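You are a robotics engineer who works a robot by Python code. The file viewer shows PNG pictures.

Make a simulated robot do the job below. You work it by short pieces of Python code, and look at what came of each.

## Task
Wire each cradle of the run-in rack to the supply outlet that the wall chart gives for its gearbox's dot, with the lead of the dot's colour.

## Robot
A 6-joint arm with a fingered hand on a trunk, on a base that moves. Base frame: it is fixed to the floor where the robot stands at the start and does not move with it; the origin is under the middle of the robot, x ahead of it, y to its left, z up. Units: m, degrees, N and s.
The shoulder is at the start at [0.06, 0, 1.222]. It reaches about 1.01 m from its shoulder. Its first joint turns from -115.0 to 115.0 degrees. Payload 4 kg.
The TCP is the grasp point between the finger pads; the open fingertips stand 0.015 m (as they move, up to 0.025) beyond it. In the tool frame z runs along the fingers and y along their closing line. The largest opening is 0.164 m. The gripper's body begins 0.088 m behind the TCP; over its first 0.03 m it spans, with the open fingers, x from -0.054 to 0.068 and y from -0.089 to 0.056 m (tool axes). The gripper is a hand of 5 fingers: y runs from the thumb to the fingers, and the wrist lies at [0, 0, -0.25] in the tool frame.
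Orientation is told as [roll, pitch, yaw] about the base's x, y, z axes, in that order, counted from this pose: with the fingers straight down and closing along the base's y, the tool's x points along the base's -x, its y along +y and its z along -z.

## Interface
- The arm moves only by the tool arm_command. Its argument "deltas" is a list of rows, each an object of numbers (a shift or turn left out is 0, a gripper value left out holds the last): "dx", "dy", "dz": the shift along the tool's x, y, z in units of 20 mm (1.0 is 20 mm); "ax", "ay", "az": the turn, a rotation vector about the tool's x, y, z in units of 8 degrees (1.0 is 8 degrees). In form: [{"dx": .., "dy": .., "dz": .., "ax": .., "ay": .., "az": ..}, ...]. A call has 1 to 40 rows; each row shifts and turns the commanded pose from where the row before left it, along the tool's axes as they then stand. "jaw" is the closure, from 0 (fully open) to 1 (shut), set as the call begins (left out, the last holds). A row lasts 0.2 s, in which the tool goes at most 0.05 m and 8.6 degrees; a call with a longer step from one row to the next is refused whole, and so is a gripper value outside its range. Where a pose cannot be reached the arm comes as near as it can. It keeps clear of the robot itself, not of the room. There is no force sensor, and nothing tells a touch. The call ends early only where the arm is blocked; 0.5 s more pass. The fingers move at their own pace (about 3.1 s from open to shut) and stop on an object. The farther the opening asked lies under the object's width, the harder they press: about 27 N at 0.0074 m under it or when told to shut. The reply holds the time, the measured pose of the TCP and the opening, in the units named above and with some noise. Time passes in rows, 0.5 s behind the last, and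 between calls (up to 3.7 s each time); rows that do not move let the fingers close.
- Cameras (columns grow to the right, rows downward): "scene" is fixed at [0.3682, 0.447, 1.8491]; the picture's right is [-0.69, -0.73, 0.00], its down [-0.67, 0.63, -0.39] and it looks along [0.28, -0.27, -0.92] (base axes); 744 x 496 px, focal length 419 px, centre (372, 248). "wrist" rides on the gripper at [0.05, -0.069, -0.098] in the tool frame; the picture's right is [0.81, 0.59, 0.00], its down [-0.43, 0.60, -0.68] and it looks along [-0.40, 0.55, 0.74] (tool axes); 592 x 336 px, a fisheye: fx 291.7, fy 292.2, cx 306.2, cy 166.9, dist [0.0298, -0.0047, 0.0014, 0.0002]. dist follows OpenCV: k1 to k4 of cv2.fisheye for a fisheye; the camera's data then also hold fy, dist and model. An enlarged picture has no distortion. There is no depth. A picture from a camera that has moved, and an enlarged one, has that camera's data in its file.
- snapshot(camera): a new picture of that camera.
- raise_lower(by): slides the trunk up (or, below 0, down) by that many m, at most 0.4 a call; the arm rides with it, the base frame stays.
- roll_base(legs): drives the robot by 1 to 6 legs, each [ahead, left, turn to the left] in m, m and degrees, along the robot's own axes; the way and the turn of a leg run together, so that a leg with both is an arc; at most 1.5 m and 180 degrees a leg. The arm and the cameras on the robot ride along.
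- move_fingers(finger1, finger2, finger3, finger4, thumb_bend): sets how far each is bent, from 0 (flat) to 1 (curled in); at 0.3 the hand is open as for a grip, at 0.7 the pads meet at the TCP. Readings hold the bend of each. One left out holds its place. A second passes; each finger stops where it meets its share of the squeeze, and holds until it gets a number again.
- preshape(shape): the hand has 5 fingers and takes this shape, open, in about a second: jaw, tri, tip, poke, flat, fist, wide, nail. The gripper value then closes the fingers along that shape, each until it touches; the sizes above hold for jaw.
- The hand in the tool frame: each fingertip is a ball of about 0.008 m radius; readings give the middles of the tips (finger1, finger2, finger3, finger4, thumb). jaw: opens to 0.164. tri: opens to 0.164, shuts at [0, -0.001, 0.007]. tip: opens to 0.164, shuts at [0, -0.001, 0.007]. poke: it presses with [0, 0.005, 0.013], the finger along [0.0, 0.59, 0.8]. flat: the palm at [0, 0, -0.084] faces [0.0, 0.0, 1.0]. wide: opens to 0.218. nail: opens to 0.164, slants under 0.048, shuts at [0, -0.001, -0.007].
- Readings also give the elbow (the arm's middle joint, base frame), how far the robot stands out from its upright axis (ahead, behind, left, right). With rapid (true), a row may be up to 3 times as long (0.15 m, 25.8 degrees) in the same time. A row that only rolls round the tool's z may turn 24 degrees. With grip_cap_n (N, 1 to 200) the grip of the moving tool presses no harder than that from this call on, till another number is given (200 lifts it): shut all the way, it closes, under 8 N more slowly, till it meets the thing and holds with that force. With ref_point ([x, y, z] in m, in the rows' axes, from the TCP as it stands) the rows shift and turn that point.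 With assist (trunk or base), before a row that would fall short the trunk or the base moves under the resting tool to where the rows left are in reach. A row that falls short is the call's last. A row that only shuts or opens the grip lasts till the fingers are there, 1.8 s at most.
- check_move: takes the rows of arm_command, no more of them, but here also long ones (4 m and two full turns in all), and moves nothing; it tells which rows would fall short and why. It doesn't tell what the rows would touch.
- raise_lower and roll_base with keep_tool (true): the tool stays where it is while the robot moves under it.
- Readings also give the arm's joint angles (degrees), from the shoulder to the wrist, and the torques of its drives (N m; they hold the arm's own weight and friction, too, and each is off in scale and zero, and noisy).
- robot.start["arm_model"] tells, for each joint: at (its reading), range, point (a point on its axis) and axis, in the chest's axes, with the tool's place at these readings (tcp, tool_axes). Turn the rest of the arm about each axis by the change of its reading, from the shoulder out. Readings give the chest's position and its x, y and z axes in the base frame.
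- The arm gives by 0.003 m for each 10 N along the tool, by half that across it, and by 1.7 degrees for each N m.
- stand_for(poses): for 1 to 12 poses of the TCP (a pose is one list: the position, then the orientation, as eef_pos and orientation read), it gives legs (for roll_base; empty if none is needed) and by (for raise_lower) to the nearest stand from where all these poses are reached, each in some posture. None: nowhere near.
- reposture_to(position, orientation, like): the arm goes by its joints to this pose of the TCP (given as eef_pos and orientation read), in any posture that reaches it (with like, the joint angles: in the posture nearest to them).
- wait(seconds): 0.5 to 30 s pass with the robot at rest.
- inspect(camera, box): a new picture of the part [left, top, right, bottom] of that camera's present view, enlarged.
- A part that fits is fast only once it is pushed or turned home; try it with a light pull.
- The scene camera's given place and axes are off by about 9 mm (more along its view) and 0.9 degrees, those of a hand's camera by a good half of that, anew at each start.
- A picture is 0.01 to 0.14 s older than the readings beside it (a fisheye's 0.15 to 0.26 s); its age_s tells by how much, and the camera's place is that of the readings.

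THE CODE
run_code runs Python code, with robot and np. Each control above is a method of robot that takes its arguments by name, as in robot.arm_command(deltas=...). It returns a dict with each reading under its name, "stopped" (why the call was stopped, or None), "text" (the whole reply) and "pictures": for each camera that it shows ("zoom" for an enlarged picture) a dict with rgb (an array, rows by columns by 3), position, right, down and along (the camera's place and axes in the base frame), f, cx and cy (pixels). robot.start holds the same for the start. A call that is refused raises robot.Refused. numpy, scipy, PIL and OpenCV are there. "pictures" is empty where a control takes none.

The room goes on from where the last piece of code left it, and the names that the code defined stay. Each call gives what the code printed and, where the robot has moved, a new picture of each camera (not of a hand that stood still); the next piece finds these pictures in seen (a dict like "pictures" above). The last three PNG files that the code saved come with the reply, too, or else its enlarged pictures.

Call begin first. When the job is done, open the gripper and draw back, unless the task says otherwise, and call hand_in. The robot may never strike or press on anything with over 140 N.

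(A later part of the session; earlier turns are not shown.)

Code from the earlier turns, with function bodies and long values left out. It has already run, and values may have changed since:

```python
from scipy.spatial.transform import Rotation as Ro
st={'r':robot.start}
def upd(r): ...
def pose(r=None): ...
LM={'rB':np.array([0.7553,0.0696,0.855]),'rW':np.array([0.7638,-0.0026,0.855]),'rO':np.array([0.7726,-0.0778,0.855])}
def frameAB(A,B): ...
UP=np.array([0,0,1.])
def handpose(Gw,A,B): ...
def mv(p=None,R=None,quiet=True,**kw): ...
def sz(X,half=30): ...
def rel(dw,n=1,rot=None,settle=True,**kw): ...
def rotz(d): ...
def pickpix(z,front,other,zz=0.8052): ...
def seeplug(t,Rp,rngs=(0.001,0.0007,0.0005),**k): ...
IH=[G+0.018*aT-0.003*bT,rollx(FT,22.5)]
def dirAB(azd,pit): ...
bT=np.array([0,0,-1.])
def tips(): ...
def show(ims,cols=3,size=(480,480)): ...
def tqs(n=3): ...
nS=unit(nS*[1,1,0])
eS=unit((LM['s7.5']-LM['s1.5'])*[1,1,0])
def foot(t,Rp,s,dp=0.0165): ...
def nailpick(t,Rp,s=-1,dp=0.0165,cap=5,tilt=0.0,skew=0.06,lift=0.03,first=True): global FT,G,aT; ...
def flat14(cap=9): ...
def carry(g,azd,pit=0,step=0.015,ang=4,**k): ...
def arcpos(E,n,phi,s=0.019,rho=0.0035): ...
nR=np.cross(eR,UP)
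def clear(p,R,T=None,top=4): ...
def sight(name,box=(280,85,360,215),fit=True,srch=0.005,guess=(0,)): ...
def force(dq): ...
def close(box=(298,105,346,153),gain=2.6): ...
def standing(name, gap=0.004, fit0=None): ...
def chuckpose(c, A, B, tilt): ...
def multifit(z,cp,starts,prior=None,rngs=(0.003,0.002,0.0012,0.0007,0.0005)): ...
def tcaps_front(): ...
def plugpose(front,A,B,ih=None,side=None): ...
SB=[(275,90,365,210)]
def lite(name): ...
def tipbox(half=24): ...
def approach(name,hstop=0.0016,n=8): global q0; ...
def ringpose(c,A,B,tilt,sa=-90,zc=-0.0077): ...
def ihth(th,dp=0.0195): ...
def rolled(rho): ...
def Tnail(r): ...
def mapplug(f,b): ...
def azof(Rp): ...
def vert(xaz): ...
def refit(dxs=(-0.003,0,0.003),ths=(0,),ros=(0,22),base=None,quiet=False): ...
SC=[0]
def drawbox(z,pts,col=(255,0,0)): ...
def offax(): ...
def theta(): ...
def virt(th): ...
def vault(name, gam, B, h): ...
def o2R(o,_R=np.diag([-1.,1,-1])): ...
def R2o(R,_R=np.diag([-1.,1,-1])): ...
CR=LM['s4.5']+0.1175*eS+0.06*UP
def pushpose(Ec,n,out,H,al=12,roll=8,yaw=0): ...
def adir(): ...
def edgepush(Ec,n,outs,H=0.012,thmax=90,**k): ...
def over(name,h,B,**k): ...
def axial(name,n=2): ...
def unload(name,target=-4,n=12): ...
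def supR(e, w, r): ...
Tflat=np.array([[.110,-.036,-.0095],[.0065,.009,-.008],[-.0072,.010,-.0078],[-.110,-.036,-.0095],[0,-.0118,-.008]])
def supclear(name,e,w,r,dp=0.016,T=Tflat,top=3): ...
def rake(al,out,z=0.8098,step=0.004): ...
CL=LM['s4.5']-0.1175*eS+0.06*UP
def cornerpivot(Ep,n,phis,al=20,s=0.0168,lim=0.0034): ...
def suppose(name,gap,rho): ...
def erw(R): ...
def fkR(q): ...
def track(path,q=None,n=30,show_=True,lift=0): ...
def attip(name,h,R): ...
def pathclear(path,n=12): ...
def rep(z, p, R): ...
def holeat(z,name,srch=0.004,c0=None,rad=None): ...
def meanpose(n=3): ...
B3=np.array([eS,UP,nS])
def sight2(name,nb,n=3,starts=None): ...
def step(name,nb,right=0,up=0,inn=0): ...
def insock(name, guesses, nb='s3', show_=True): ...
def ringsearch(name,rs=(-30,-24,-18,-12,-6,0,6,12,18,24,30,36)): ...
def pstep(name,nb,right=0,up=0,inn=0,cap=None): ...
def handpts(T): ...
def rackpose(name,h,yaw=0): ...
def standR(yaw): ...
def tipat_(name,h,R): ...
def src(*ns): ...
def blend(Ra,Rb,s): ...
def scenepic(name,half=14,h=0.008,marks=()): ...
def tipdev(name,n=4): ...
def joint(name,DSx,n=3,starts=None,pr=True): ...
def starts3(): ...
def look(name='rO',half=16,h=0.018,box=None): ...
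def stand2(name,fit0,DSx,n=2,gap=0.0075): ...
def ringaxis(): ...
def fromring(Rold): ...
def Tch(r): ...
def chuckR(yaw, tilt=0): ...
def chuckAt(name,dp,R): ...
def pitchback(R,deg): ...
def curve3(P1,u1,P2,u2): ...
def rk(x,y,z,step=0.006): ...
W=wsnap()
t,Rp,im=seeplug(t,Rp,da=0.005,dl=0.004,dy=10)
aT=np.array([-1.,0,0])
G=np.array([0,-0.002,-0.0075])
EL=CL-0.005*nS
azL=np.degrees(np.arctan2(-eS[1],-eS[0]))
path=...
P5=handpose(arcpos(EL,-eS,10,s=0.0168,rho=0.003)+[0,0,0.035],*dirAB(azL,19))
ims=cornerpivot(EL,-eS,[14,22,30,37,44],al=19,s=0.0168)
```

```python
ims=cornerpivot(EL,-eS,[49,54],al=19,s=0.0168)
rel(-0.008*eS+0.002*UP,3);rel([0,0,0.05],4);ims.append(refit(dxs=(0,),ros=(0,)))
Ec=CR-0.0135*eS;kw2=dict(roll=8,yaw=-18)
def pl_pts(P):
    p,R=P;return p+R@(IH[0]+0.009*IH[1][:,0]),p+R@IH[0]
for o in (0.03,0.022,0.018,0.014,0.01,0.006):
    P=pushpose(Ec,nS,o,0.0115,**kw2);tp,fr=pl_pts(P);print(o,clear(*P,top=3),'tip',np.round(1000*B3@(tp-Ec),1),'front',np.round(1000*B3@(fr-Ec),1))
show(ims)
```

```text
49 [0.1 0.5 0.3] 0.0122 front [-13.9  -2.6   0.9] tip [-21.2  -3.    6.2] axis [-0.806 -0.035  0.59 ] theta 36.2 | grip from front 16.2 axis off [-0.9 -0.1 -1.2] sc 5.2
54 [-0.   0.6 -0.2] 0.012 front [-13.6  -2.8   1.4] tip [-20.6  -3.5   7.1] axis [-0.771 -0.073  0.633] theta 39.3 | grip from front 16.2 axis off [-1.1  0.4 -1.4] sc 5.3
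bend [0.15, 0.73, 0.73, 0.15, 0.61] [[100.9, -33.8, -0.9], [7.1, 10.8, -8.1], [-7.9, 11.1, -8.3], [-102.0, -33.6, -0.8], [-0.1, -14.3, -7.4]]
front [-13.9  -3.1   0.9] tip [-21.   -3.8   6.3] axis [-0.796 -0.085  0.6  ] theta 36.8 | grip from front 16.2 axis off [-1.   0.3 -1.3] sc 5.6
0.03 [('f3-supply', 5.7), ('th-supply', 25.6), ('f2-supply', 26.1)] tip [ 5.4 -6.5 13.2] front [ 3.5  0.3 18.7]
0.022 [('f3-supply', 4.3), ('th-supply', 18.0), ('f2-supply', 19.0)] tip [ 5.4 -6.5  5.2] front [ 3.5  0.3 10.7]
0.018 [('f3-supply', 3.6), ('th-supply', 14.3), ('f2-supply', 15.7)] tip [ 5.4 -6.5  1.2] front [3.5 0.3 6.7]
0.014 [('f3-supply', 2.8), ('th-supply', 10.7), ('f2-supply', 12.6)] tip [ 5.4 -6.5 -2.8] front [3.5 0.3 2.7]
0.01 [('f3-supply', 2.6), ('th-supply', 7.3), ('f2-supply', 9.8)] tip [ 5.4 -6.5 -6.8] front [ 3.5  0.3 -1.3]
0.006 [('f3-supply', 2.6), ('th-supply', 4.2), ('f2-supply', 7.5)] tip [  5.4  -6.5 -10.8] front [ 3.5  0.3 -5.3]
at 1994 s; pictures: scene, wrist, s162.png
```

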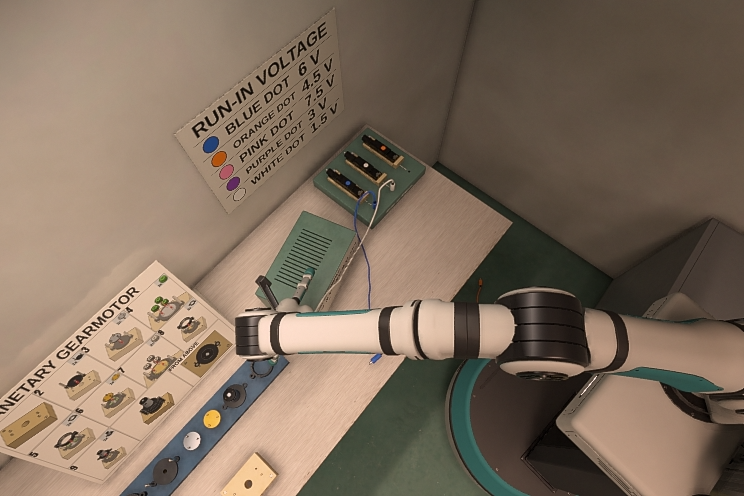

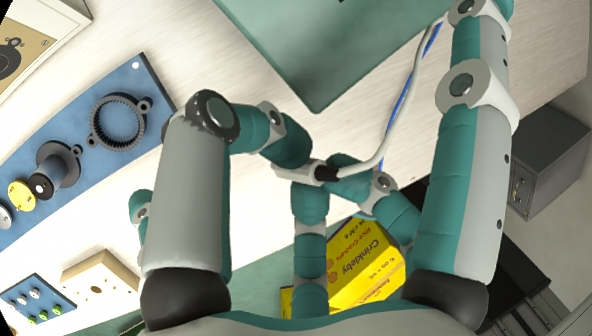

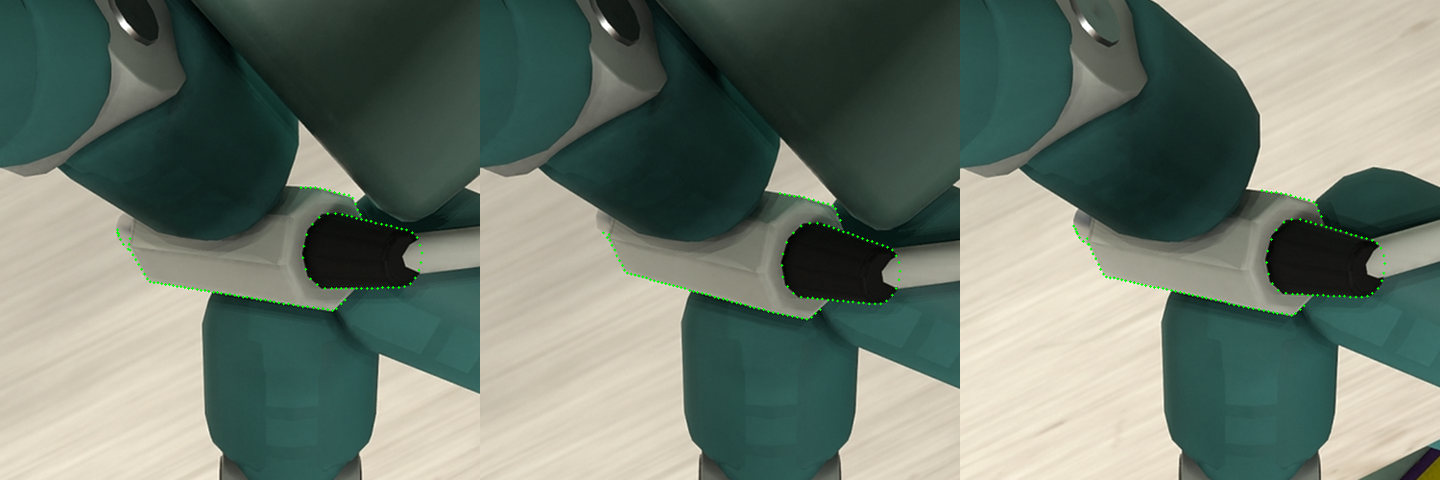

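```python
Pst=pushpose(Ec,nS,0.03,0.0115,**kw2)
path=[handpose(np.array([0.60,0.36,0.99]),*dirAB(95,12)),handpose(np.array([0.62,0.24,0.99]),*dirAB(40,12)),(Pst[0]+[0,0,0.04]+0.005*nS,Pst[1])]
track(path+[Pst]);print(pathclear(path+[Pst]))
for P in path: mv(*P,step=0.015,ang=5)
mv(*Pst,step=0.006);mv(*pushpose(Ec,nS,0.022,0.0115,**kw2),step=0.003);q0=tqs(3);im=refit(dxs=(0,),ros=(0,))
ims=edgepush(Ec,nS,[0.018,0.015,0.012,0.009,0.0065],H=0.0115,thmax=62,**kw2)
show([im]+ims)
```

```text
[ -37.   52.   69.  -11.   65. -142.]  wrist range [ -19.   65. -153.] [ -11.   72. -142.] err 0.0
[ -25.   50.   74.   -4.   68. -104.]  wrist range [ -11.   65. -142.] [  -4.   68. -104.] err 0.0
[-13.  59.  62.  10.  71. -85.]  wrist range [  -4.   68. -104.] [ 10.  71. -85.] err 0.0
[-13.  63.  59.  10.  69. -86.]  wrist range [ 10.  69. -86.] [ 10.  71. -85.] err 0.0
[('th-supply', 34.7), ('f4-supply', 40.0), ('f4-supply', 20.3), ('f3-supply', 5.7)]
front [-13.7  -2.8   0.4] tip [-20.8  -3.6   5.9] axis [-0.786 -0.082  0.613] theta 37.8 | grip from front 15.7 axis off [-1.4  0.5 -1.7] sc 5.8
0.018 [-0.4 -0.3 -0.2] 0.012 front [-12.7  -3.2   1.6] tip [-19.2  -4.1   7.7] axis [-0.725 -0.095  0.682] theta 43.0 | grip from front 15.5 axis off [-1.4  0.2 -1.5] sc 6.1
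0.015 [-0.4 -0.2 -1. ] 0.0125 front [-11.5  -3.6   2.7] tip [-17.4  -4.7   9.4] axis [-0.655 -0.122  0.746] theta 48.3 | grip from front 15.3 axis off [-1.4  0.3 -1.2] sc 5.8
0.012 [-0.8 -0.4 -0.2] 0.0118 front [-9.1 -3.9  4. ] tip [-13.8  -5.1  11.6] axis [-0.515 -0.142  0.846] theta 57.7 | grip from front 14.7 axis off [-1.6  0.2 -0.9] sc 5.8
0.009 [-0.1 -0.2 -0.9] 0.0105 front [-4.   1.8 -2.3] tip [-7.5  4.2  5.7] axis [-0.389  0.265  0.882] theta 61.9 | grip from front 7.2 axis off [-1.2  1.9 -1.1] sc 3.5
0.0065 [-0.6 -0.2 -0.6] 0.0116 front [-3.  -2.7  6. ] tip [-4.3 -3.5 14.9] axis [-0.144 -0.09   0.985] theta 80.2 | grip from front 13.8 axis off [-1.   0.6 -0.1] sc 5.4
stop
bend [0.13, 0.73, 0.73, 0.16, 0.61] [[103.4, -34.0, -2.9], [6.3, 9.3, -8.2], [-8.0, 11.0, -8.3], [-100.7, -32.8, -0.4], [0.0, -13.1, -8.7]]
at 2016 s; pictures: scene, wrist, s163.png
```

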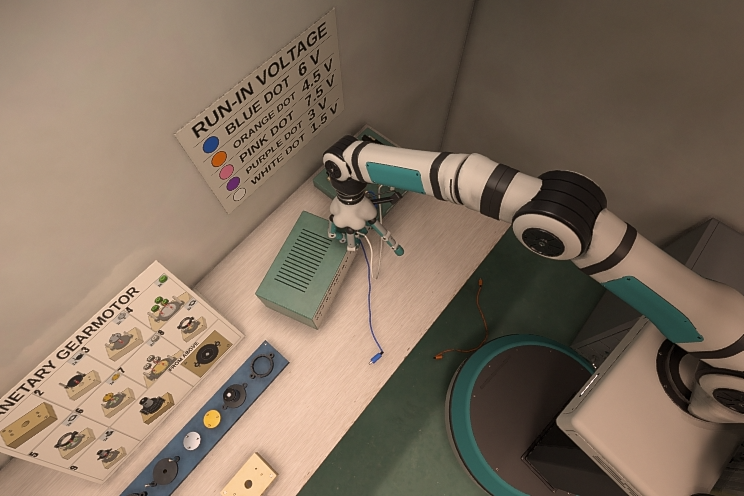

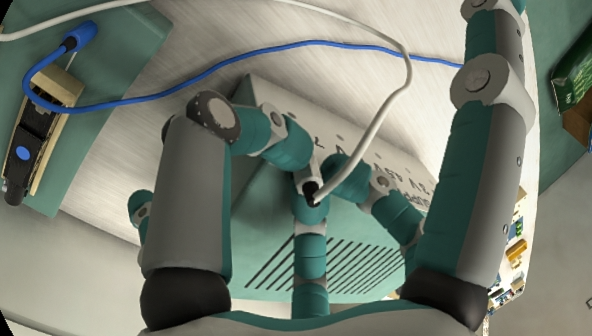

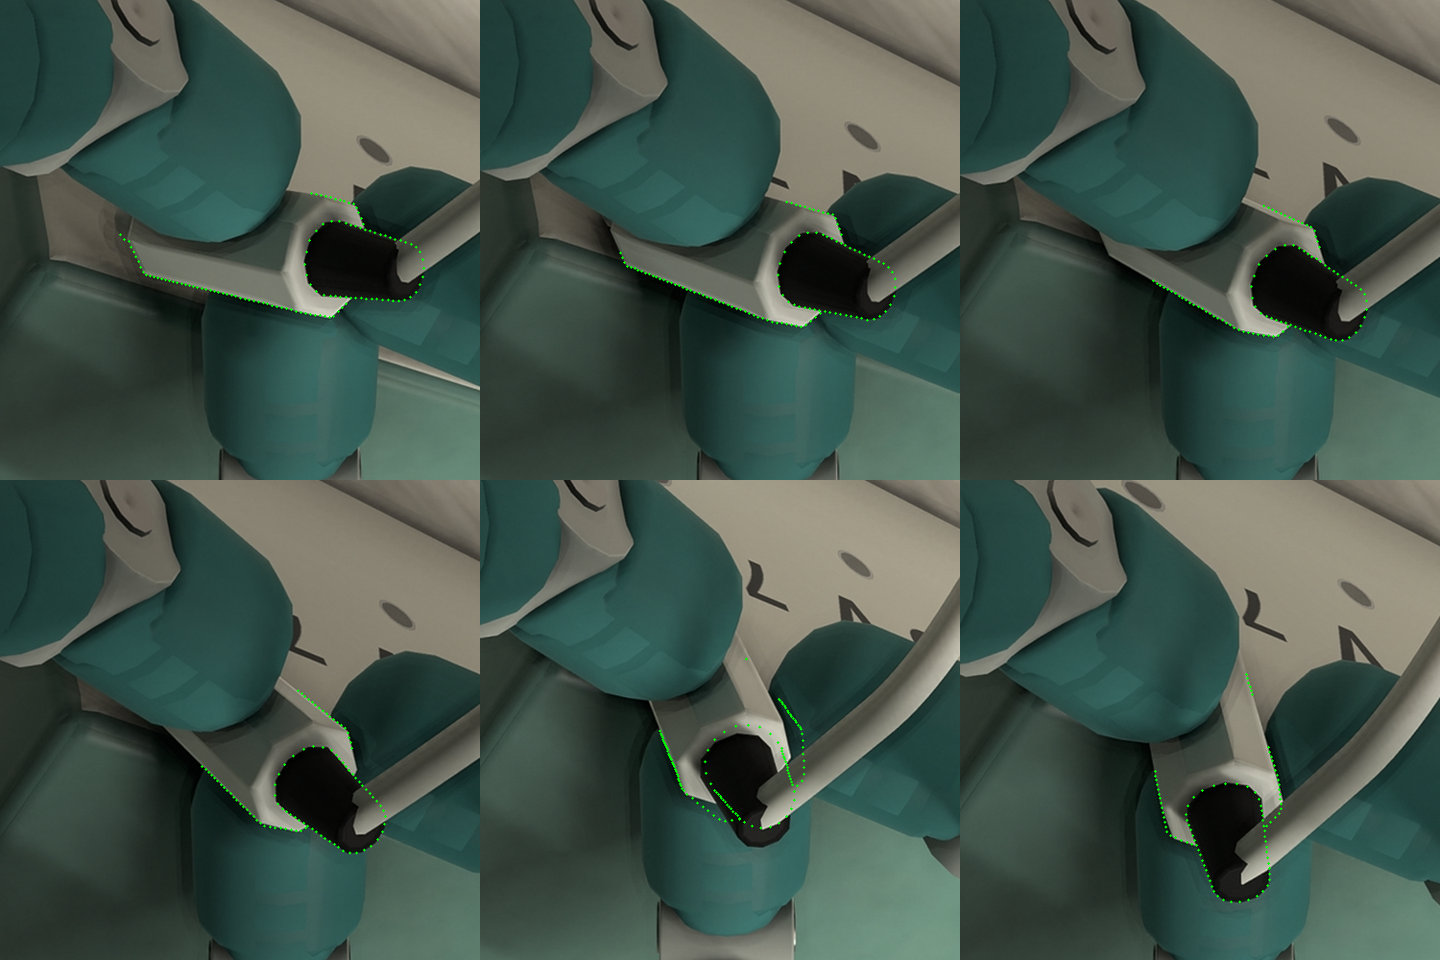

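```python
rel(0.008*nS,3);rel([0,0,0.05]+0.01*nS,4);im=refit(dxs=(0,),ros=(0,))
T=np.array(st['r']['fingertips']);Tf=T.copy();Tf[0]=Tflat[0];Tf[3]=Tflat[3]
for yaw in range(-180,180,10):
    P=over('rO',-0.009,rotz(yaw)@nR);xaz=np.degrees(np.arctan2(P[1][1,0],P[1][0,0]))
    print(yaw,'J7~%.0f'%((90.5-xaz-6+180)%360-180),clear(*P,T,2),clear(*P,Tf,2))
show([im])
```

```text
front [-3.2 -2.5  5.6] tip [-4.7 -3.2 14.4] axis [-0.175 -0.076  0.982] theta 79.0 | grip from front 13.5 axis off [-0.8  0.5 -0.1] sc 5.0
-180 J7~78 [('f1-cradlerO', -0.6), ('th-rack', 4.6)] [('th-rack', 4.6), ('f3-rack', 4.7)]
-170 J7~68 [('f2-blockrO', 1.5), ('f1-cradlerW', 1.7)] [('f1-cradlerW', -6.1), ('f2-blockrO', 1.5)]
-160 J7~58 [('f1-cradlerW', -13.0), ('f2-blockrO', -2.6)] [('f1-cradlerW', -9.1), ('f2-blockrO', -2.6)]
-150 J7~48 [('f1-cradlerW', -22.6), ('f2-blockrO', -5.0)] [('f1-cradlerW', -9.1), ('f2-blockrO', -5.0)]
-140 J7~38 [('f1-cradlerW', -17.0), ('f2-blockrO', -6.3)] [('f1-cradlerW', -7.6), ('f2-blockrO', -6.3)]
-130 J7~28 [('f1-blockrW', -11.6), ('f2-blockrO', -6.6)] [('f2-blockrO', -6.6), ('f2-cradlerO', -0.4)]
-120 J7~18 [('f2-blockrO', -6.7), ('f2-cradlerO', -0.6)] [('f2-blockrO', -6.7), ('f2-cradlerO', -0.6)]
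-110 J7~8 [('f2-blockrO', -6.4), ('f1-plugrW', 0.0)] [('f2-blockrO', -6.4), ('f2-cradlerO', 0.3)]
-100 J7~-2 [('f2-blockrO', -5.4), ('f3-blockrO', -0.3)] [('f2-blockrO', -5.4), ('f3-blockrO', -0.3)]
-90 J7~-12 [('f3-blockrO', -5.8), ('f2-blockrO', -3.1)] [('f3-blockrO', -5.8), ('f2-blockrO', -3.1)]
-80 J7~-22 [('f3-blockrO', -8.9), ('f3-cradlerO', -2.5)] [('f3-blockrO', -8.9), ('f3-cradlerO', -2.5)]
-70 J7~-32 [('f3-blockrO', -11.1), ('f3-cradlerO', -6.7)] [('f3-blockrO', -11.1), ('f3-cradlerO', -6.7)]
-60 J7~-42 [('f3-blockrO', -12.1), ('f3-cradlerO', -8.6)] [('f3-blockrO', -12.1), ('f3-cradlerO', -8.6)]
-50 J7~-52 [('f3-blockrO', -12.1), ('f3-cradlerO', -9.1)] [('f3-blockrO', -12.1), ('f3-cradlerO', -9.1)]
-40 J7~-62 [('f3-blockrO', -11.1), ('f3-cradlerO', -8.2)] [('f3-blockrO', -11.1), ('f3-cradlerO', -8.2)]
-30 J7~-72 [('f3-blockrO', -9.0), ('f3-cradlerO', -6.6)] [('f3-blockrO', -9.0), ('f3-cradlerO', -6.6)]
-20 J7~-82 [('f3-blockrO', -7.1), ('f3-cradlerO', -0.8)] [('f3-blockrO', -7.1), ('f3-cradlerO', -0.8)]
-10 J7~-92 [('f4-rack', -10.1), ('f3-blockrO', -0.5)] [('f4-rack', -3.8), ('f3-blockrO', -0.5)]
0 J7~-102 [('f4-rack', -22.9), ('f4-cradlerO', -1.0)] [('f4-rack', -15.6), ('f4-cradlerO', 0.7)]
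10 J7~-112 [('f4-rack', -22.9), ('f4-cradlerO', -15.9)] [('f4-rack', -15.6), ('f4-cradlerO', -14.6)]
20 J7~-122 [('f4-cradlerO', -23.7), ('f4-rack', -22.9)] [('f4-cradlerO', -24.0), ('f4-rack', -15.6)]
30 J7~-132 [('f4-rack', -22.9), ('f4-cradlerO', -9.7)] [('f4-rack', -15.6), ('f4-cradlerO', -8.2)]
40 J7~-142 [('f4-rack', -22.9), ('f4k-cradlerO', 1.5)] [('f4-rack', -15.6), ('th-blockrO', 3.2)]
50 J7~-152 [('f4-rack', -22.9), ('f4-cradlerW', -5.0)] [('f4-rack', -15.6), ('f4-cradlerW', -10.8)]
60 J7~-162 [('f4-rack', -22.9), ('f4-cradlerW', -17.3)] [('f4-cradlerW', -22.9), ('f4-rack', -15.6)]
70 J7~-172 [('f4-rack', -22.9), ('f4-cradlerW', -19.2)] [('f4-cradlerW', -22.4), ('f4-rack', -15.6)]
80 J7~178 [('f4-rack', -22.9), ('f4-blockrW', -14.5)] [('f4-rack', -15.6), ('f4-cradlerW', -11.3)]
90 J7~168 [('f4-rack', -22.9), ('th-blockrO', -9.7)] [('f4-rack', -15.6), ('th-blockrO', -9.7)]
100 J7~158 [('f4-rack', -22.9), ('th-blockrO', -9.6)] [('f4-rack', -15.6), ('th-blockrO', -9.6)]
110 J7~148 [('f4-rack', -22.9), ('th-blockrO', -9.6)] [('f4-rack', -15.6), ('th-blockrO', -9.6)]
120 J7~138 [('f4-rack', -17.2), ('th-blockrO', -7.9)] [('f4-rack', -15.0), ('th-blockrO', -7.9)]
130 J7~128 [('th-blockrO', -2.7), ('f4-rack', -1.7)] [('th-blockrO', -2.7), ('f4-rack', 2.7)]
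140 J7~118 [('th-blockrO', 2.7), ('th-rack', 4.6)] [('th-blockrO', 2.7), ('th-rack', 4.6)]
150 J7~108 [('f1-cradlerO', -8.7), ('th-rack', 4.6)] [('f1-cradlerO', -4.1), ('th-rack', 4.6)]
160 J7~98 [('f1-cradlerO', -22.5), ('th-rack', 4.6)] [('f1-cradlerO', -8.9), ('th-rack', 4.6)]
170 J7~88 [('f1-cradlerO', -16.7), ('thk-plugrW', 3.7)] [('f1-cradlerO', -8.9), ('thk-plugrW', 3.7)]
at 2019 s; pictures: scene, wrist, s164.png
```

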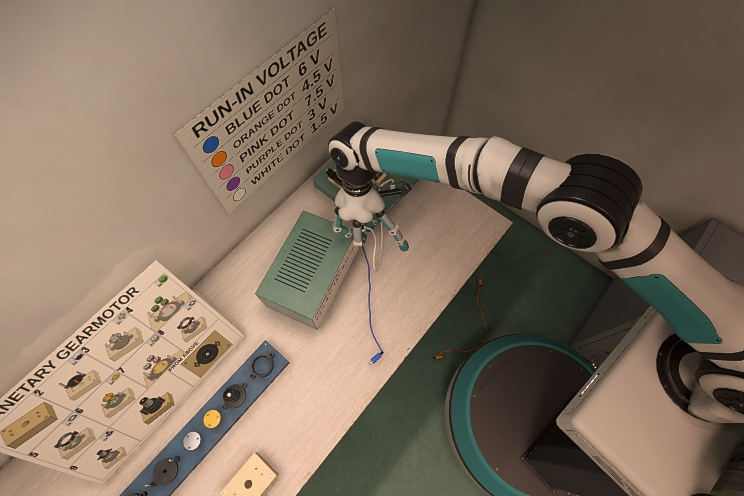

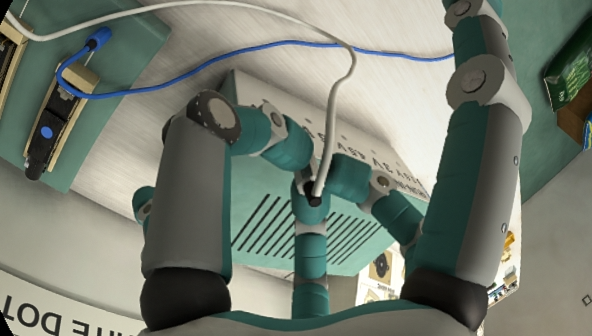

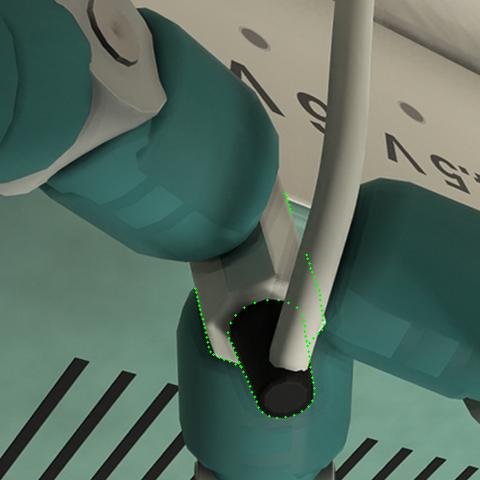

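```python
azR=np.degrees(np.arctan2(nR[1],nR[0]))%360;print(azR)
for tl in (0,-3):
  for yaw in (-25,-20,-15,-10,-5,0,5):
    R=vert(azR+yaw);R=Ro.from_rotvec(R[:,1]*np.radians(tl)).as_matrix()@R;p=LM['rO']+(0.001+0.0135)*UP-R@G
    print(tl,yaw,np.round(R[2,0],2),clear(p,R,T,3),clear(p,R,Tf,2))
```

```text
186.78937832585856
0 -25 0.0 [('f3-blockrO', -7.9), ('f3-cradlerO', -1.1), ('f3k-cradlerO', 4.1)] [('f3-blockrO', -7.9), ('f3-cradlerO', -1.1)]
0 -20 0.0 [('f3-blockrO', -6.0), ('f3-cradlerO', 2.9), ('f2-rack', 5.3)] [('f3-blockrO', -6.0), ('f3-cradlerO', 2.9)]
0 -15 0.0 [('f3-blockrO', -3.1), ('f4-rack', 1.4), ('f2-rack', 5.3)] [('f3-blockrO', -3.1), ('f2-rack', 5.3)]
0 -10 0.0 [('f4-rack', -3.0), ('f3-blockrO', 0.0), ('f2-rack', 5.3)] [('f3-blockrO', 0.0), ('f2-rack', 5.3)]
0 -5 0.0 [('f4-rack', -3.1), ('f3-blockrO', 3.2), ('f2-rack', 5.3)] [('f3-blockrO', 3.2), ('f2-rack', 5.3)]
0 0 0.0 [('f4-rack', -3.1), ('f4-cradlerO', -1.3), ('f2-rack', 5.3)] [('f4-cradlerO', 1.3), ('f2-rack', 5.3)]
0 5 0.0 [('f4-cradlerO', -9.2), ('f4-rack', -3.1), ('f2-rack', 5.3)] [('f4-cradlerO', -7.1), ('f2-rack', 5.3)]
-3 -25 -0.05 [('f3-blockrO', -7.7), ('f3-cradlerO', 0.1), ('f2k-plugrW', 4.8)] [('f3-blockrO', -7.7), ('f3-cradlerO', 0.1)]
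-3 -20 -0.05 [('f3-blockrO', -5.7), ('f3-cradlerO', 4.0), ('f2-rack', 4.9)] [('f3-blockrO', -5.7), ('f3-cradlerO', 4.0)]
-3 -15 -0.05 [('f3-blockrO', -2.8), ('f2-rack', 4.9), ('f4-rack', 5.1)] [('f3-blockrO', -2.8), ('f2-rack', 4.9)]
-3 -10 -0.05 [('f3-blockrO', 0.2), ('f4-rack', 2.1), ('f2-rack', 4.9)] [('f3-blockrO', 0.2), ('f2-rack', 4.9)]
-3 -5 -0.05 [('f4-rack', 2.0), ('f3-blockrO', 3.4), ('f2-rack', 4.9)] [('f3-blockrO', 3.4), ('f2-rack', 4.9)]
-3 0 -0.05 [('f4-cradlerO', -1.2), ('f4-rack', 2.0), ('f2-rack', 4.9)] [('f4-cradlerO', 2.6), ('f2-rack', 4.9)]
-3 5 -0.05 [('f4-cradlerO', -9.0), ('f4-rack', 2.0), ('f2-rack', 4.9)] [('f4-cradlerO', -6.1), ('f2-rack', 4.9)]
at 2019 s; pictures: none, as the robot has not moved
```

```python
Rr=vert(azR-5)
path=[(np.array([0.69,0.12,0.98]),vert(azR)),(np.array([0.74,-0.05,0.96]),Rr),tipat_('rO',0.035,Rr),tipat_('rO',0.018,Rr)]
print(pathclear(path));track(path)
for P in path[:3]: mv(*P,step=0.015,ang=4)
mv(*path[3],step=0.005);upd(robot.wait(seconds=1));im=refit(dxs=(0,),ros=(0,22))
o=sight('rO',box=SB[0]);o2=sight('rO',box=SB[0])
show([im,o['im'],sz(LM['rO']+0.02*UP,30)['rgb']],size=(560,560))
```

```text
[('f4-supply', 40.2), ('f3-supply', 76.7), ('f4-cradlerO', 15.5), ('f4-cradlerO', 8.0)]
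[-11.  47.  78.   0.  55. -86.]  wrist range [  0.  55. -86.] [ 10.  72. -85.] err 0.0
[  4.  56.  65.   0.  59. -96.]  wrist range [  0.  55. -96.] [  0.  59. -86.] err 0.0
[  6.  73.  45.   0.  63. -98.]  wrist range [  0.  59. -98.] [  0.  63. -96.] err 0.0
[  6.  74.  44.   0.  62. -98.]  wrist range [  0.  62. -98.] [  0.  63. -98.] err 0.0
front [-3.3 -2.   6.2] tip [-4.8 -2.5 15.1] axis [-0.174 -0.06   0.983] theta 79.4 | grip from front 14.1 axis off [-0.8  0.8 -0.1] sc 5.3
h 17.4 off e1 -2.5 e2 1.1 | lean e1 4.2 e2 -9.5 | hole score 17/36 dev [-0.9  1.2] | theta 79.4 grip 14.0 | tq [0.85, -30.31, -1.03, -7.82, 0.04, -0.04, -0.23]
h 17.4 off e1 -2.5 e2 1.0 | lean e1 4.2 e2 -9.4 | hole score 17/36 dev [-0.9  1.2] | theta 79.4 grip 14.0 | tq [0.85, -30.31, -1.03, -7.82, 0.04, -0.04, -0.23]
at 2028 s; pictures: scene, wrist, s165.png
```

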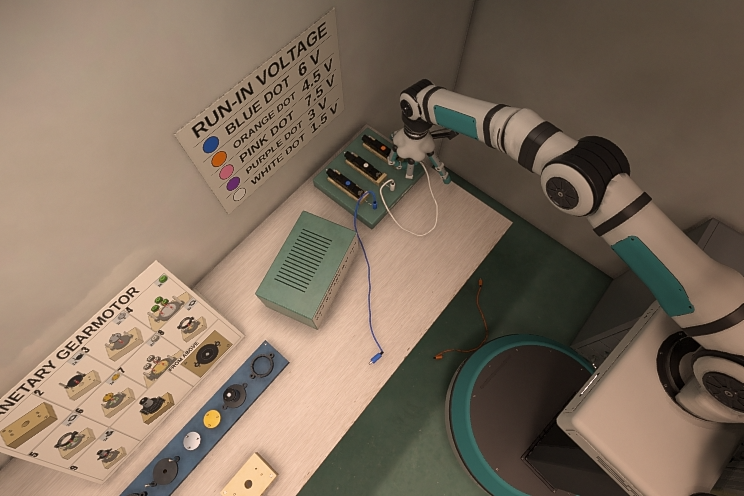

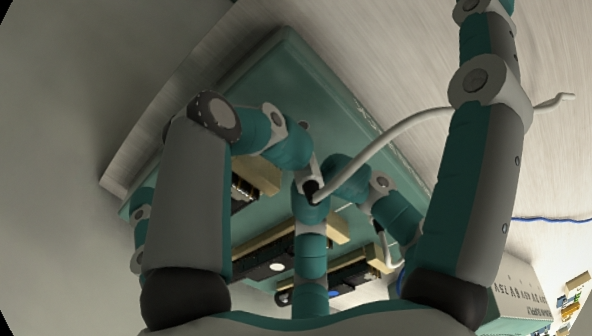

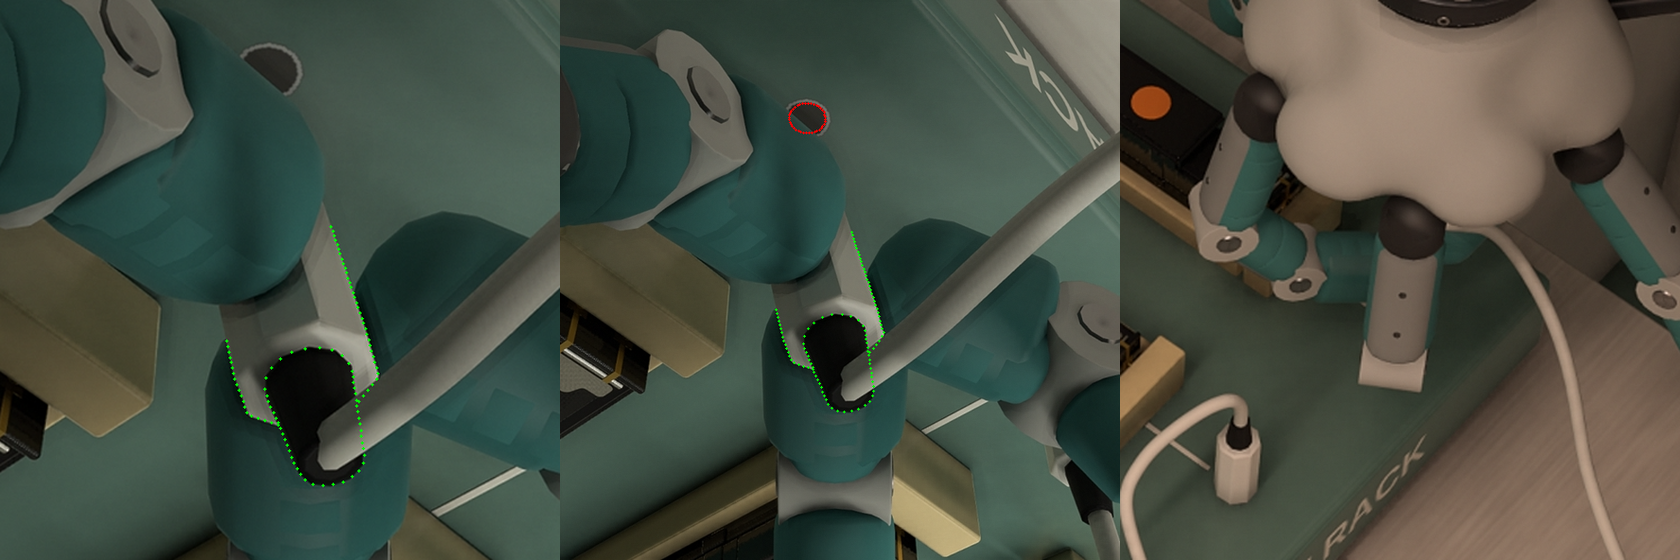

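```python
rel(o['lat']);o=sight('rO',box=SB[0]);dev=o['dev']*[1,1,0]
def tipd(name,dev,n=3):
    p,R=meanpose(n);return p+R@(IH[0]+0.009*IH[1][:,0])-LM[name]-dev
def tipstep(name,dev,dz,g=0.7):
    d=tipd(name,dev);rel([-g*d[0],-g*d[1],-dz]);im=refit(dxs=(0,),ros=(0,),quiet=True);d=tipd(name,dev);f=force(tqs(2)-q0)
    print('tip',np.round(1000*d,1),'F',np.round(f,1),'ih',np.round(1000*IH[0],1),np.round(IH[1][:,0],2),'sc %.1f'%SC[0],clear(*pose(),top=2));return d,f,im
d=tipd('rO',dev);print(np.round(1000*d,1));rel([-d[0],-d[1],0.0065-d[2]],3);q0=tqs(3);ims=[]
for i in range(6):
    d,f,im=tipstep('rO',dev,0.0016,0.7 if i<3 else 0.0);ims.append(im)
    if f[2]>2.2 or d[2]<-0.0015: break
show(ims)
```

```text
h 18.0 off e1 0.3 e2 0.4 | lean e1 4.1 e2 -9.3 | hole score 17/34 dev [-1.3  0.4] | theta 79.5 grip 13.9 | tq [0.57, -30.36, -1.03, -7.74, 0.05, 0.0, -0.24]
[ 1.4  0.8 18.9]
tip [0.5 0.1 4. ] F [ 0.1 -0.1 -0.4] ih [-3.1 -1.8  6.2] [-0.17 -0.06  0.98] sc 5.7 [('f4-cradlerO', 5.6), ('f4-rack', 8.9)]
tip [-0.5 -1.1  4. ] F [ 0.  -0.9  0. ] ih [-2.9 -2.   6.3] [-0.15 -0.07  0.99] sc 5.9 [('f4-cradlerO', 4.4), ('f4-rack', 5.5)]
tip [-1.5 -0.6  1.7] F [-0.1 -1.3  1. ] ih [-3.  -2.1  6.1] [-0.16 -0.08  0.98] sc 5.7 [('f4-rack', 3.1), ('f4-cradlerO', 3.5)]
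tip [-1.1 -0.6  0.9] F [-0.1 -1.3  2.4] ih [-2.7 -2.3  5.4] [-0.17 -0.1   0.98] sc 6.0 [('f4-rack', 1.5), ('f4-cradlerO', 2.9)]
at 2054 s; pictures: scene, wrist, s166.png
```

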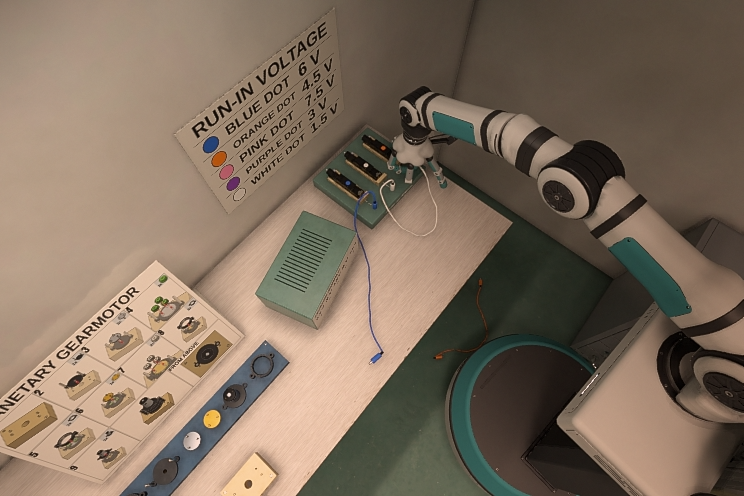

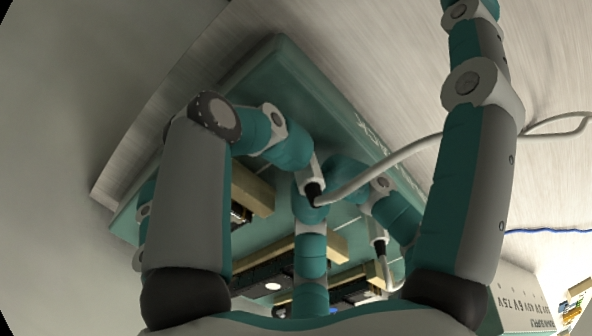

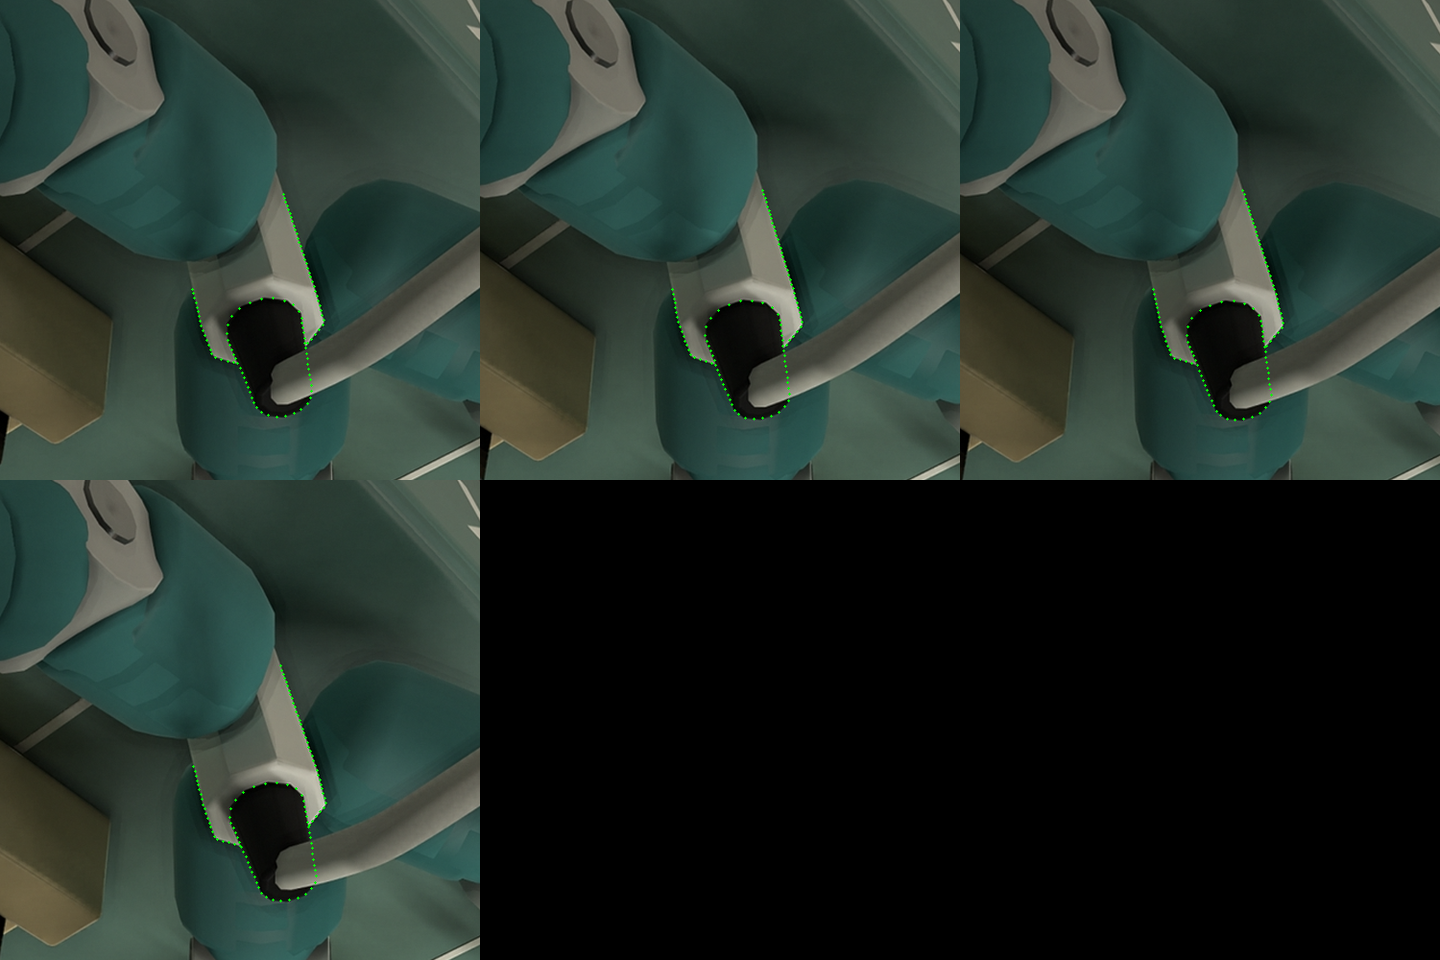

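```python
flat14(cap=9);tips();ims=[]
def rep1(name,dev):
    im=refit(dxs=(0,),ros=(0,),ths=(0,4),quiet=True);d=tipd(name,dev);f=force(tqs(2)-q0)
    print('tip',np.round(1000*d,1),'F',np.round(f,1),'ih',np.round(1000*IH[0],1),np.round(IH[1][:,0],2),'sc %.1f'%SC[0],'op',st['r']['opening'],clear(*pose(),top=2));return d,f,im
d,f,im=rep1('rO',dev);ims.append(im)
for i in range(3):
    aw=pose()[1]@IH[1][:,0];rel([0.011*aw[0],0.011*aw[1],-0.0002]);d,f,im=rep1('rO',dev);ims.append(im)
show(ims,cols=4,size=(450,450))
```

```text
bend [0.09, 0.73, 0.73, 0.08, 0.62] [[109.1, -35.1, -8.8], [6.3, 10.2, -7.9], [-7.2, 11.3, -7.7], [-110.1, -36.0, -9.0], [-0.5, -12.0, -7.7]]
tip [-1.2 -0.7  0.7] F [ 0.1 -2.1  2.1] ih [-2.8 -2.1  5.3] [-0.16 -0.11  0.98] sc 5.9 op 0.0985 [('f4-cradlerO', 9.6), ('f3-blockrO', 9.8)]
tip [-1.6 -0.4 -0.3] F [-0.9 -1.3  3.5] ih [-2.  -1.7  5.2] [-0.09 -0.1   0.99] sc 5.3 op 0.0985 [('f3-blockrO', 8.4), ('f4-cradlerO', 9.7)]
tip [-1.  -0.6  0.3] F [-1.  -0.3  3.2] ih [-1.5 -1.3  5.2] [-0.06 -0.07  1.  ] sc 5.5 op 0.0986 [('f3-blockrO', 7.2), ('f4-cradlerO', 10.8)]
tip [-0.7 -0.7  0.2] F [-1.  -0.2  2.9] ih [-1.  -0.6  5.6] [-0.01 -0.05  1.  ] sc 4.9 op 0.0986 [('f3-blockrO', 5.9), ('f4-cradlerO', 11.9)]
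at 2069 s; pictures: scene, wrist, s167.png
```

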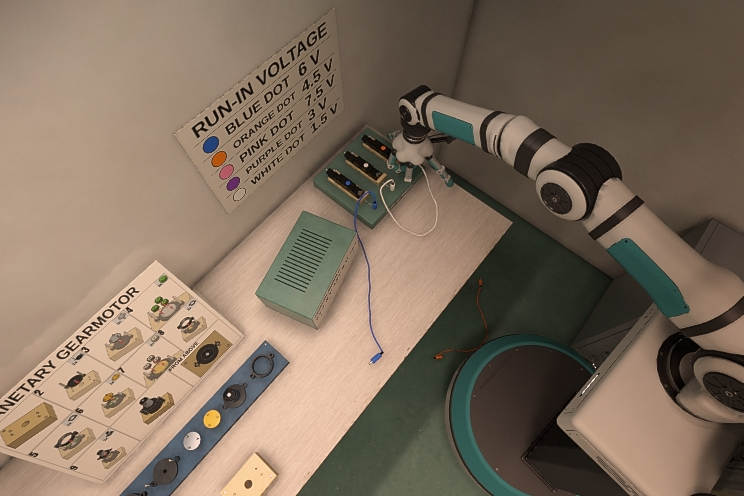

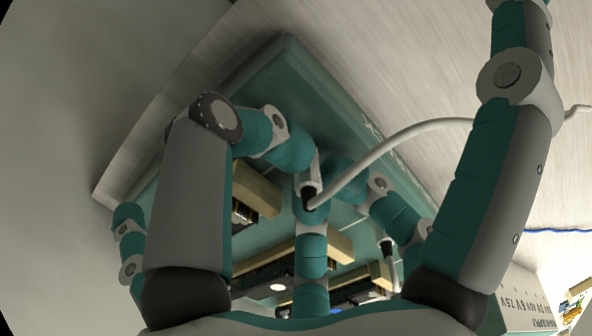

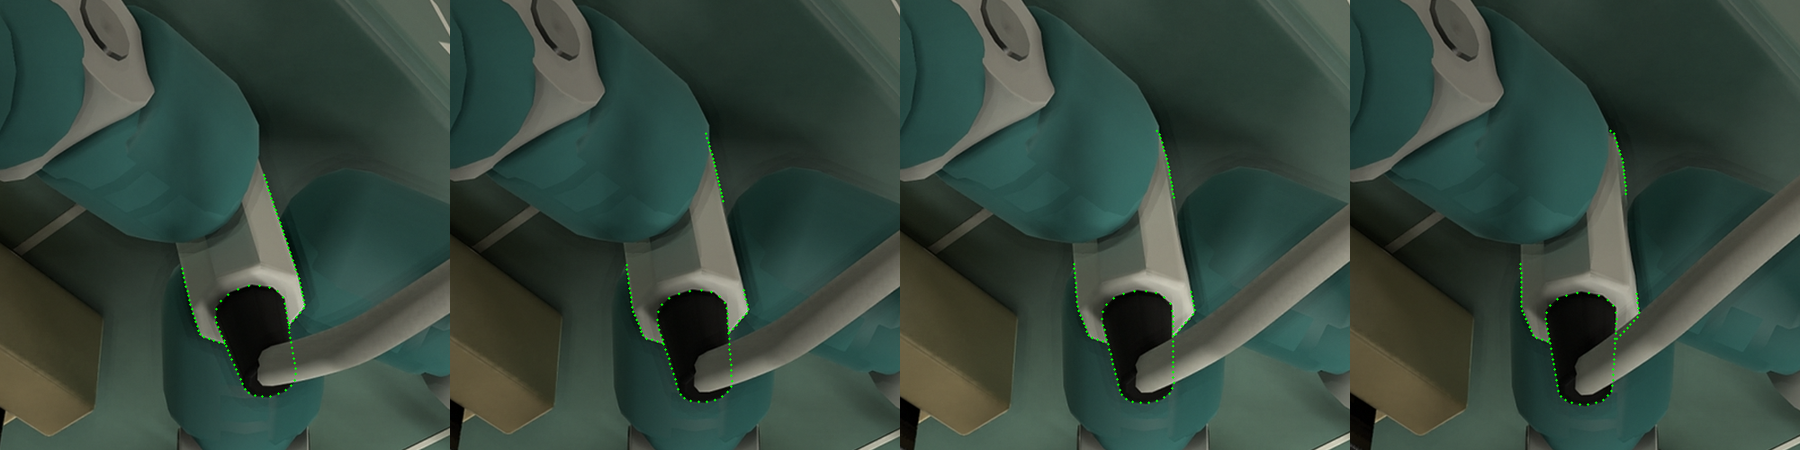

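```python
upd(robot.arm_command(deltas=[{}]*3,grip_cap_n=22));tips();d,f,im=rep1('rO',dev);ims=[im]
for i in range(4):
    aw=pose()[1]@IH[1][:,0];rel([0.006*aw[0],0.006*aw[1],-0.0014]);d,f,im=rep1('rO',dev);ims.append(im)
    if f[2]>11 or np.linalg.norm(offax())>0.003: break
show(ims,cols=5,size=(360,360));tips()
```

```text
bend [0.05, 0.74, 0.73, 0.06, 0.62] [[112.0, -36.6, -11.0], [5.8, 11.6, -7.8], [-7.2, 11.3, -7.7], [-110.8, -35.2, -10.2], [0.6, -12.7, -9.0]]
tip [-1.  -1.4  0.1] F [-0.8 -0.2  2.7] ih [-0.8 -1.1  5.8] [ 0.   -0.08  1.  ] sc 5.1 op 0.0986 [('f3-blockrO', 5.9), ('f4-cradlerO', 11.9)]
tip [-0.7 -0.8  0.2] F [-0.8  0.2  3.7] ih [-1.1 -0.4  5.2] [-0.02 -0.04  1.  ] sc 4.9 op 0.0986 [('f3-blockrO', 5.8), ('f3-rack', 12.2)]
tip [-0.9 -1.2 -1.3] F [-0.6  0.6  4.2] ih [-1.  -0.2  4.8] [-0.01 -0.03  1.  ] sc 4.7 op 0.0986 [('f3-blockrO', 4.9), ('f3-rack', 10.2)]
tip [ 0.3 -0.9 -1.8] F [-0.3  0.3  5.8] ih [-0.7  0.   4.1] [ 0.01 -0.01  1.  ] sc 4.6 op 0.0987 [('f3-blockrO', 3.3), ('f2-rack', 9.6)]
tip [-0.7 -1.  -0.6] F [-0.3 -0.3  6.7] ih [-0.8  0.1  4. ] [ 0.   -0.01  1.  ] sc 4.6 op 0.0987 [('f3-blockrO', 4.5), ('f2-rack', 10.6)]
bend [0.05, 0.74, 0.73, 0.06, 0.62] [[112.0, -36.6, -11.0], [6.5, 11.1, -8.2], [-6.9, 11.9, -9.3], [-110.8, -35.2, -10.2], [0.4, -11.2, -9.1]]
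at 2087 s; pictures: scene, wrist, s168.png
```

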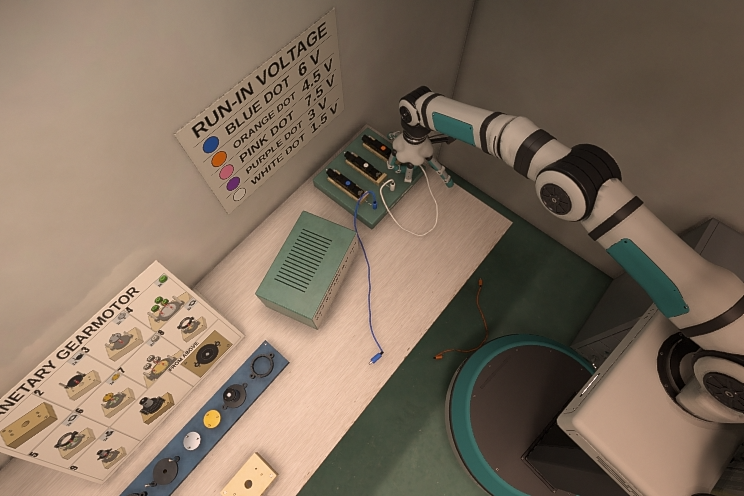

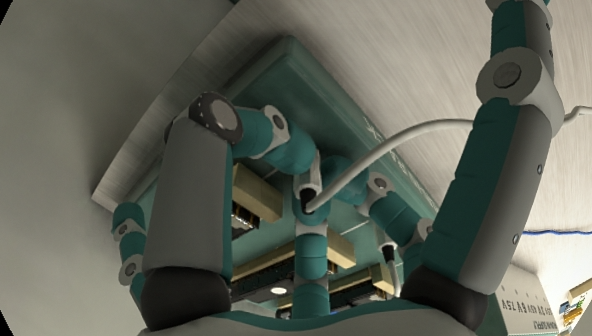

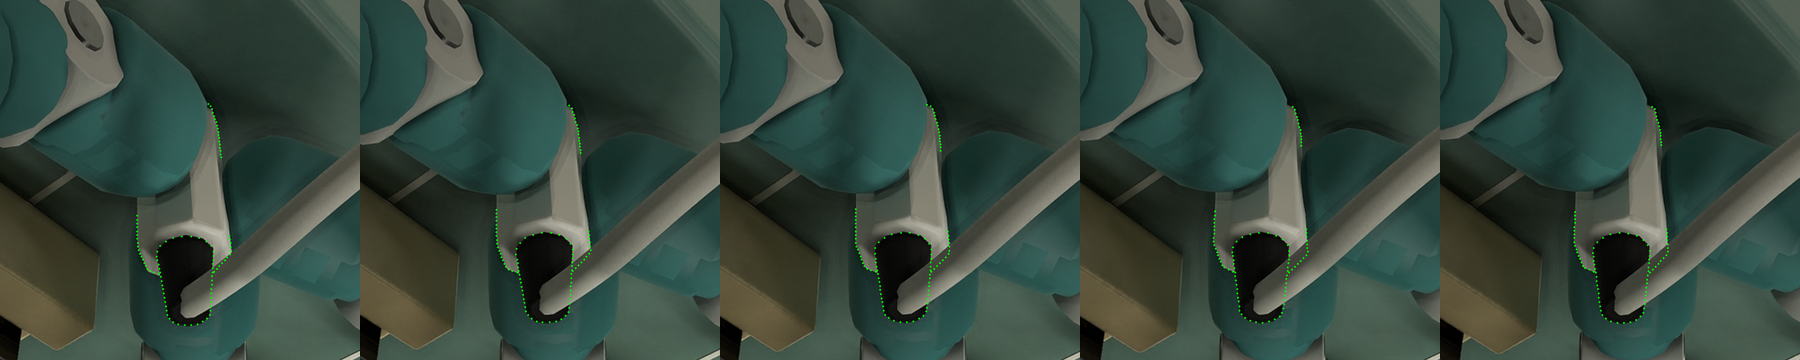

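```python
upd(robot.arm_command(deltas=[{}]*2,grip_cap_n=27));ims=[]
for i in range(9):
    rel([0,0,-0.002]);d,f,im=rep1('rO',dev);ims.append(im)
    if f[2]>18.5 or np.linalg.norm(offax())>0.004: break
show(ims[-5:],cols=5,size=(360,360));tips()
```

```text
tip [-0.1 -0.2 -1.4] F [-0.1  0.   7.6] ih [-0.4  0.2  2.7] [0.03 0.01 1.  ] sc 4.7 op 0.0987 [('f3-blockrO', 3.1), ('f2-rack', 8.5)]
tip [-1.2  0.7 -2.5] F [ 0.3 -0.5  7.8] ih [-0.5  0.3  1.6] [0.03 0.   1.  ] sc 4.8 op 0.0987 [('f3-blockrO', 4.5), ('f2-rack', 6.4)]
tip [-0.5 -1.1 -3.4] F [ 0.2 -0.5  8.4] ih [-0.6  0.3 -0.3] [ 0.04 -0.    1.  ] sc 4.7 op 0.0987 [('f3-blockrO', 3.2), ('f2-rack', 3.5)]
tip [-1.1 -0.1 -3. ] F [-0.9 -1.4  8.2] ih [-0.3  0.2 -2.3] [0.07 0.   1.  ] sc 4.6 op 0.0987 [('f2-rack', 1.9), ('th-rack', 2.9)]
tip [-0.  -1.6 -1.1] F [-0.6 -0.8  8.4] ih [-0.3  0.2 -3.8] [0.07 0.01 1.  ] sc 4.8 op 0.0987 [('f3-blockrO', 2.0), ('f2-rack', 2.4)]
tip [-1.2 -0.1 -2.6] F [-1.   0.1  9.1] ih [-0.4  0.4 -4.7] [ 0.07 -0.02  1.  ] sc 4.8 op 0.0988 [('f2-rack', -0.1), ('th-rack', 0.9)]
tip [-1.  -0.6 -1.7] F [-1.6 -0.2 11. ] ih [-0.4  0.4 -5.7] [ 0.07 -0.04  1.  ] sc 5.2 op 0.0988 [('f2-rack', -0.2), ('f3-rack', 0.9)]
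tip [-1.3 -0.8 -3.1] F [-2.5  0.3 14.7] ih [-0.4  0.3 -6.2] [ 0.08 -0.04  1.  ] sc 5.3 op 0.0988 [('f3-rack', -1.0), ('f2-rack', -0.6)]
tip [-1.3 -0.8 -3. ] F [-1.9  1.3 16.9] ih [-0.4  0.3 -6.5] [ 0.07 -0.04  1.  ] sc 5.3 op 0.0988 [('f3-rack', -1.2), ('f2-rack', -0.8)]
bend [0.05, 0.74, 0.73, 0.06, 0.98] [[112.0, -36.6, -11.0], [6.5, 11.1, -9.7], [-6.9, 11.9, -9.3], [-110.8, -35.2, -10.2], [-0.1, -11.3, -11.3]]
at 2119 s; pictures: scene, wrist, s169.png
```

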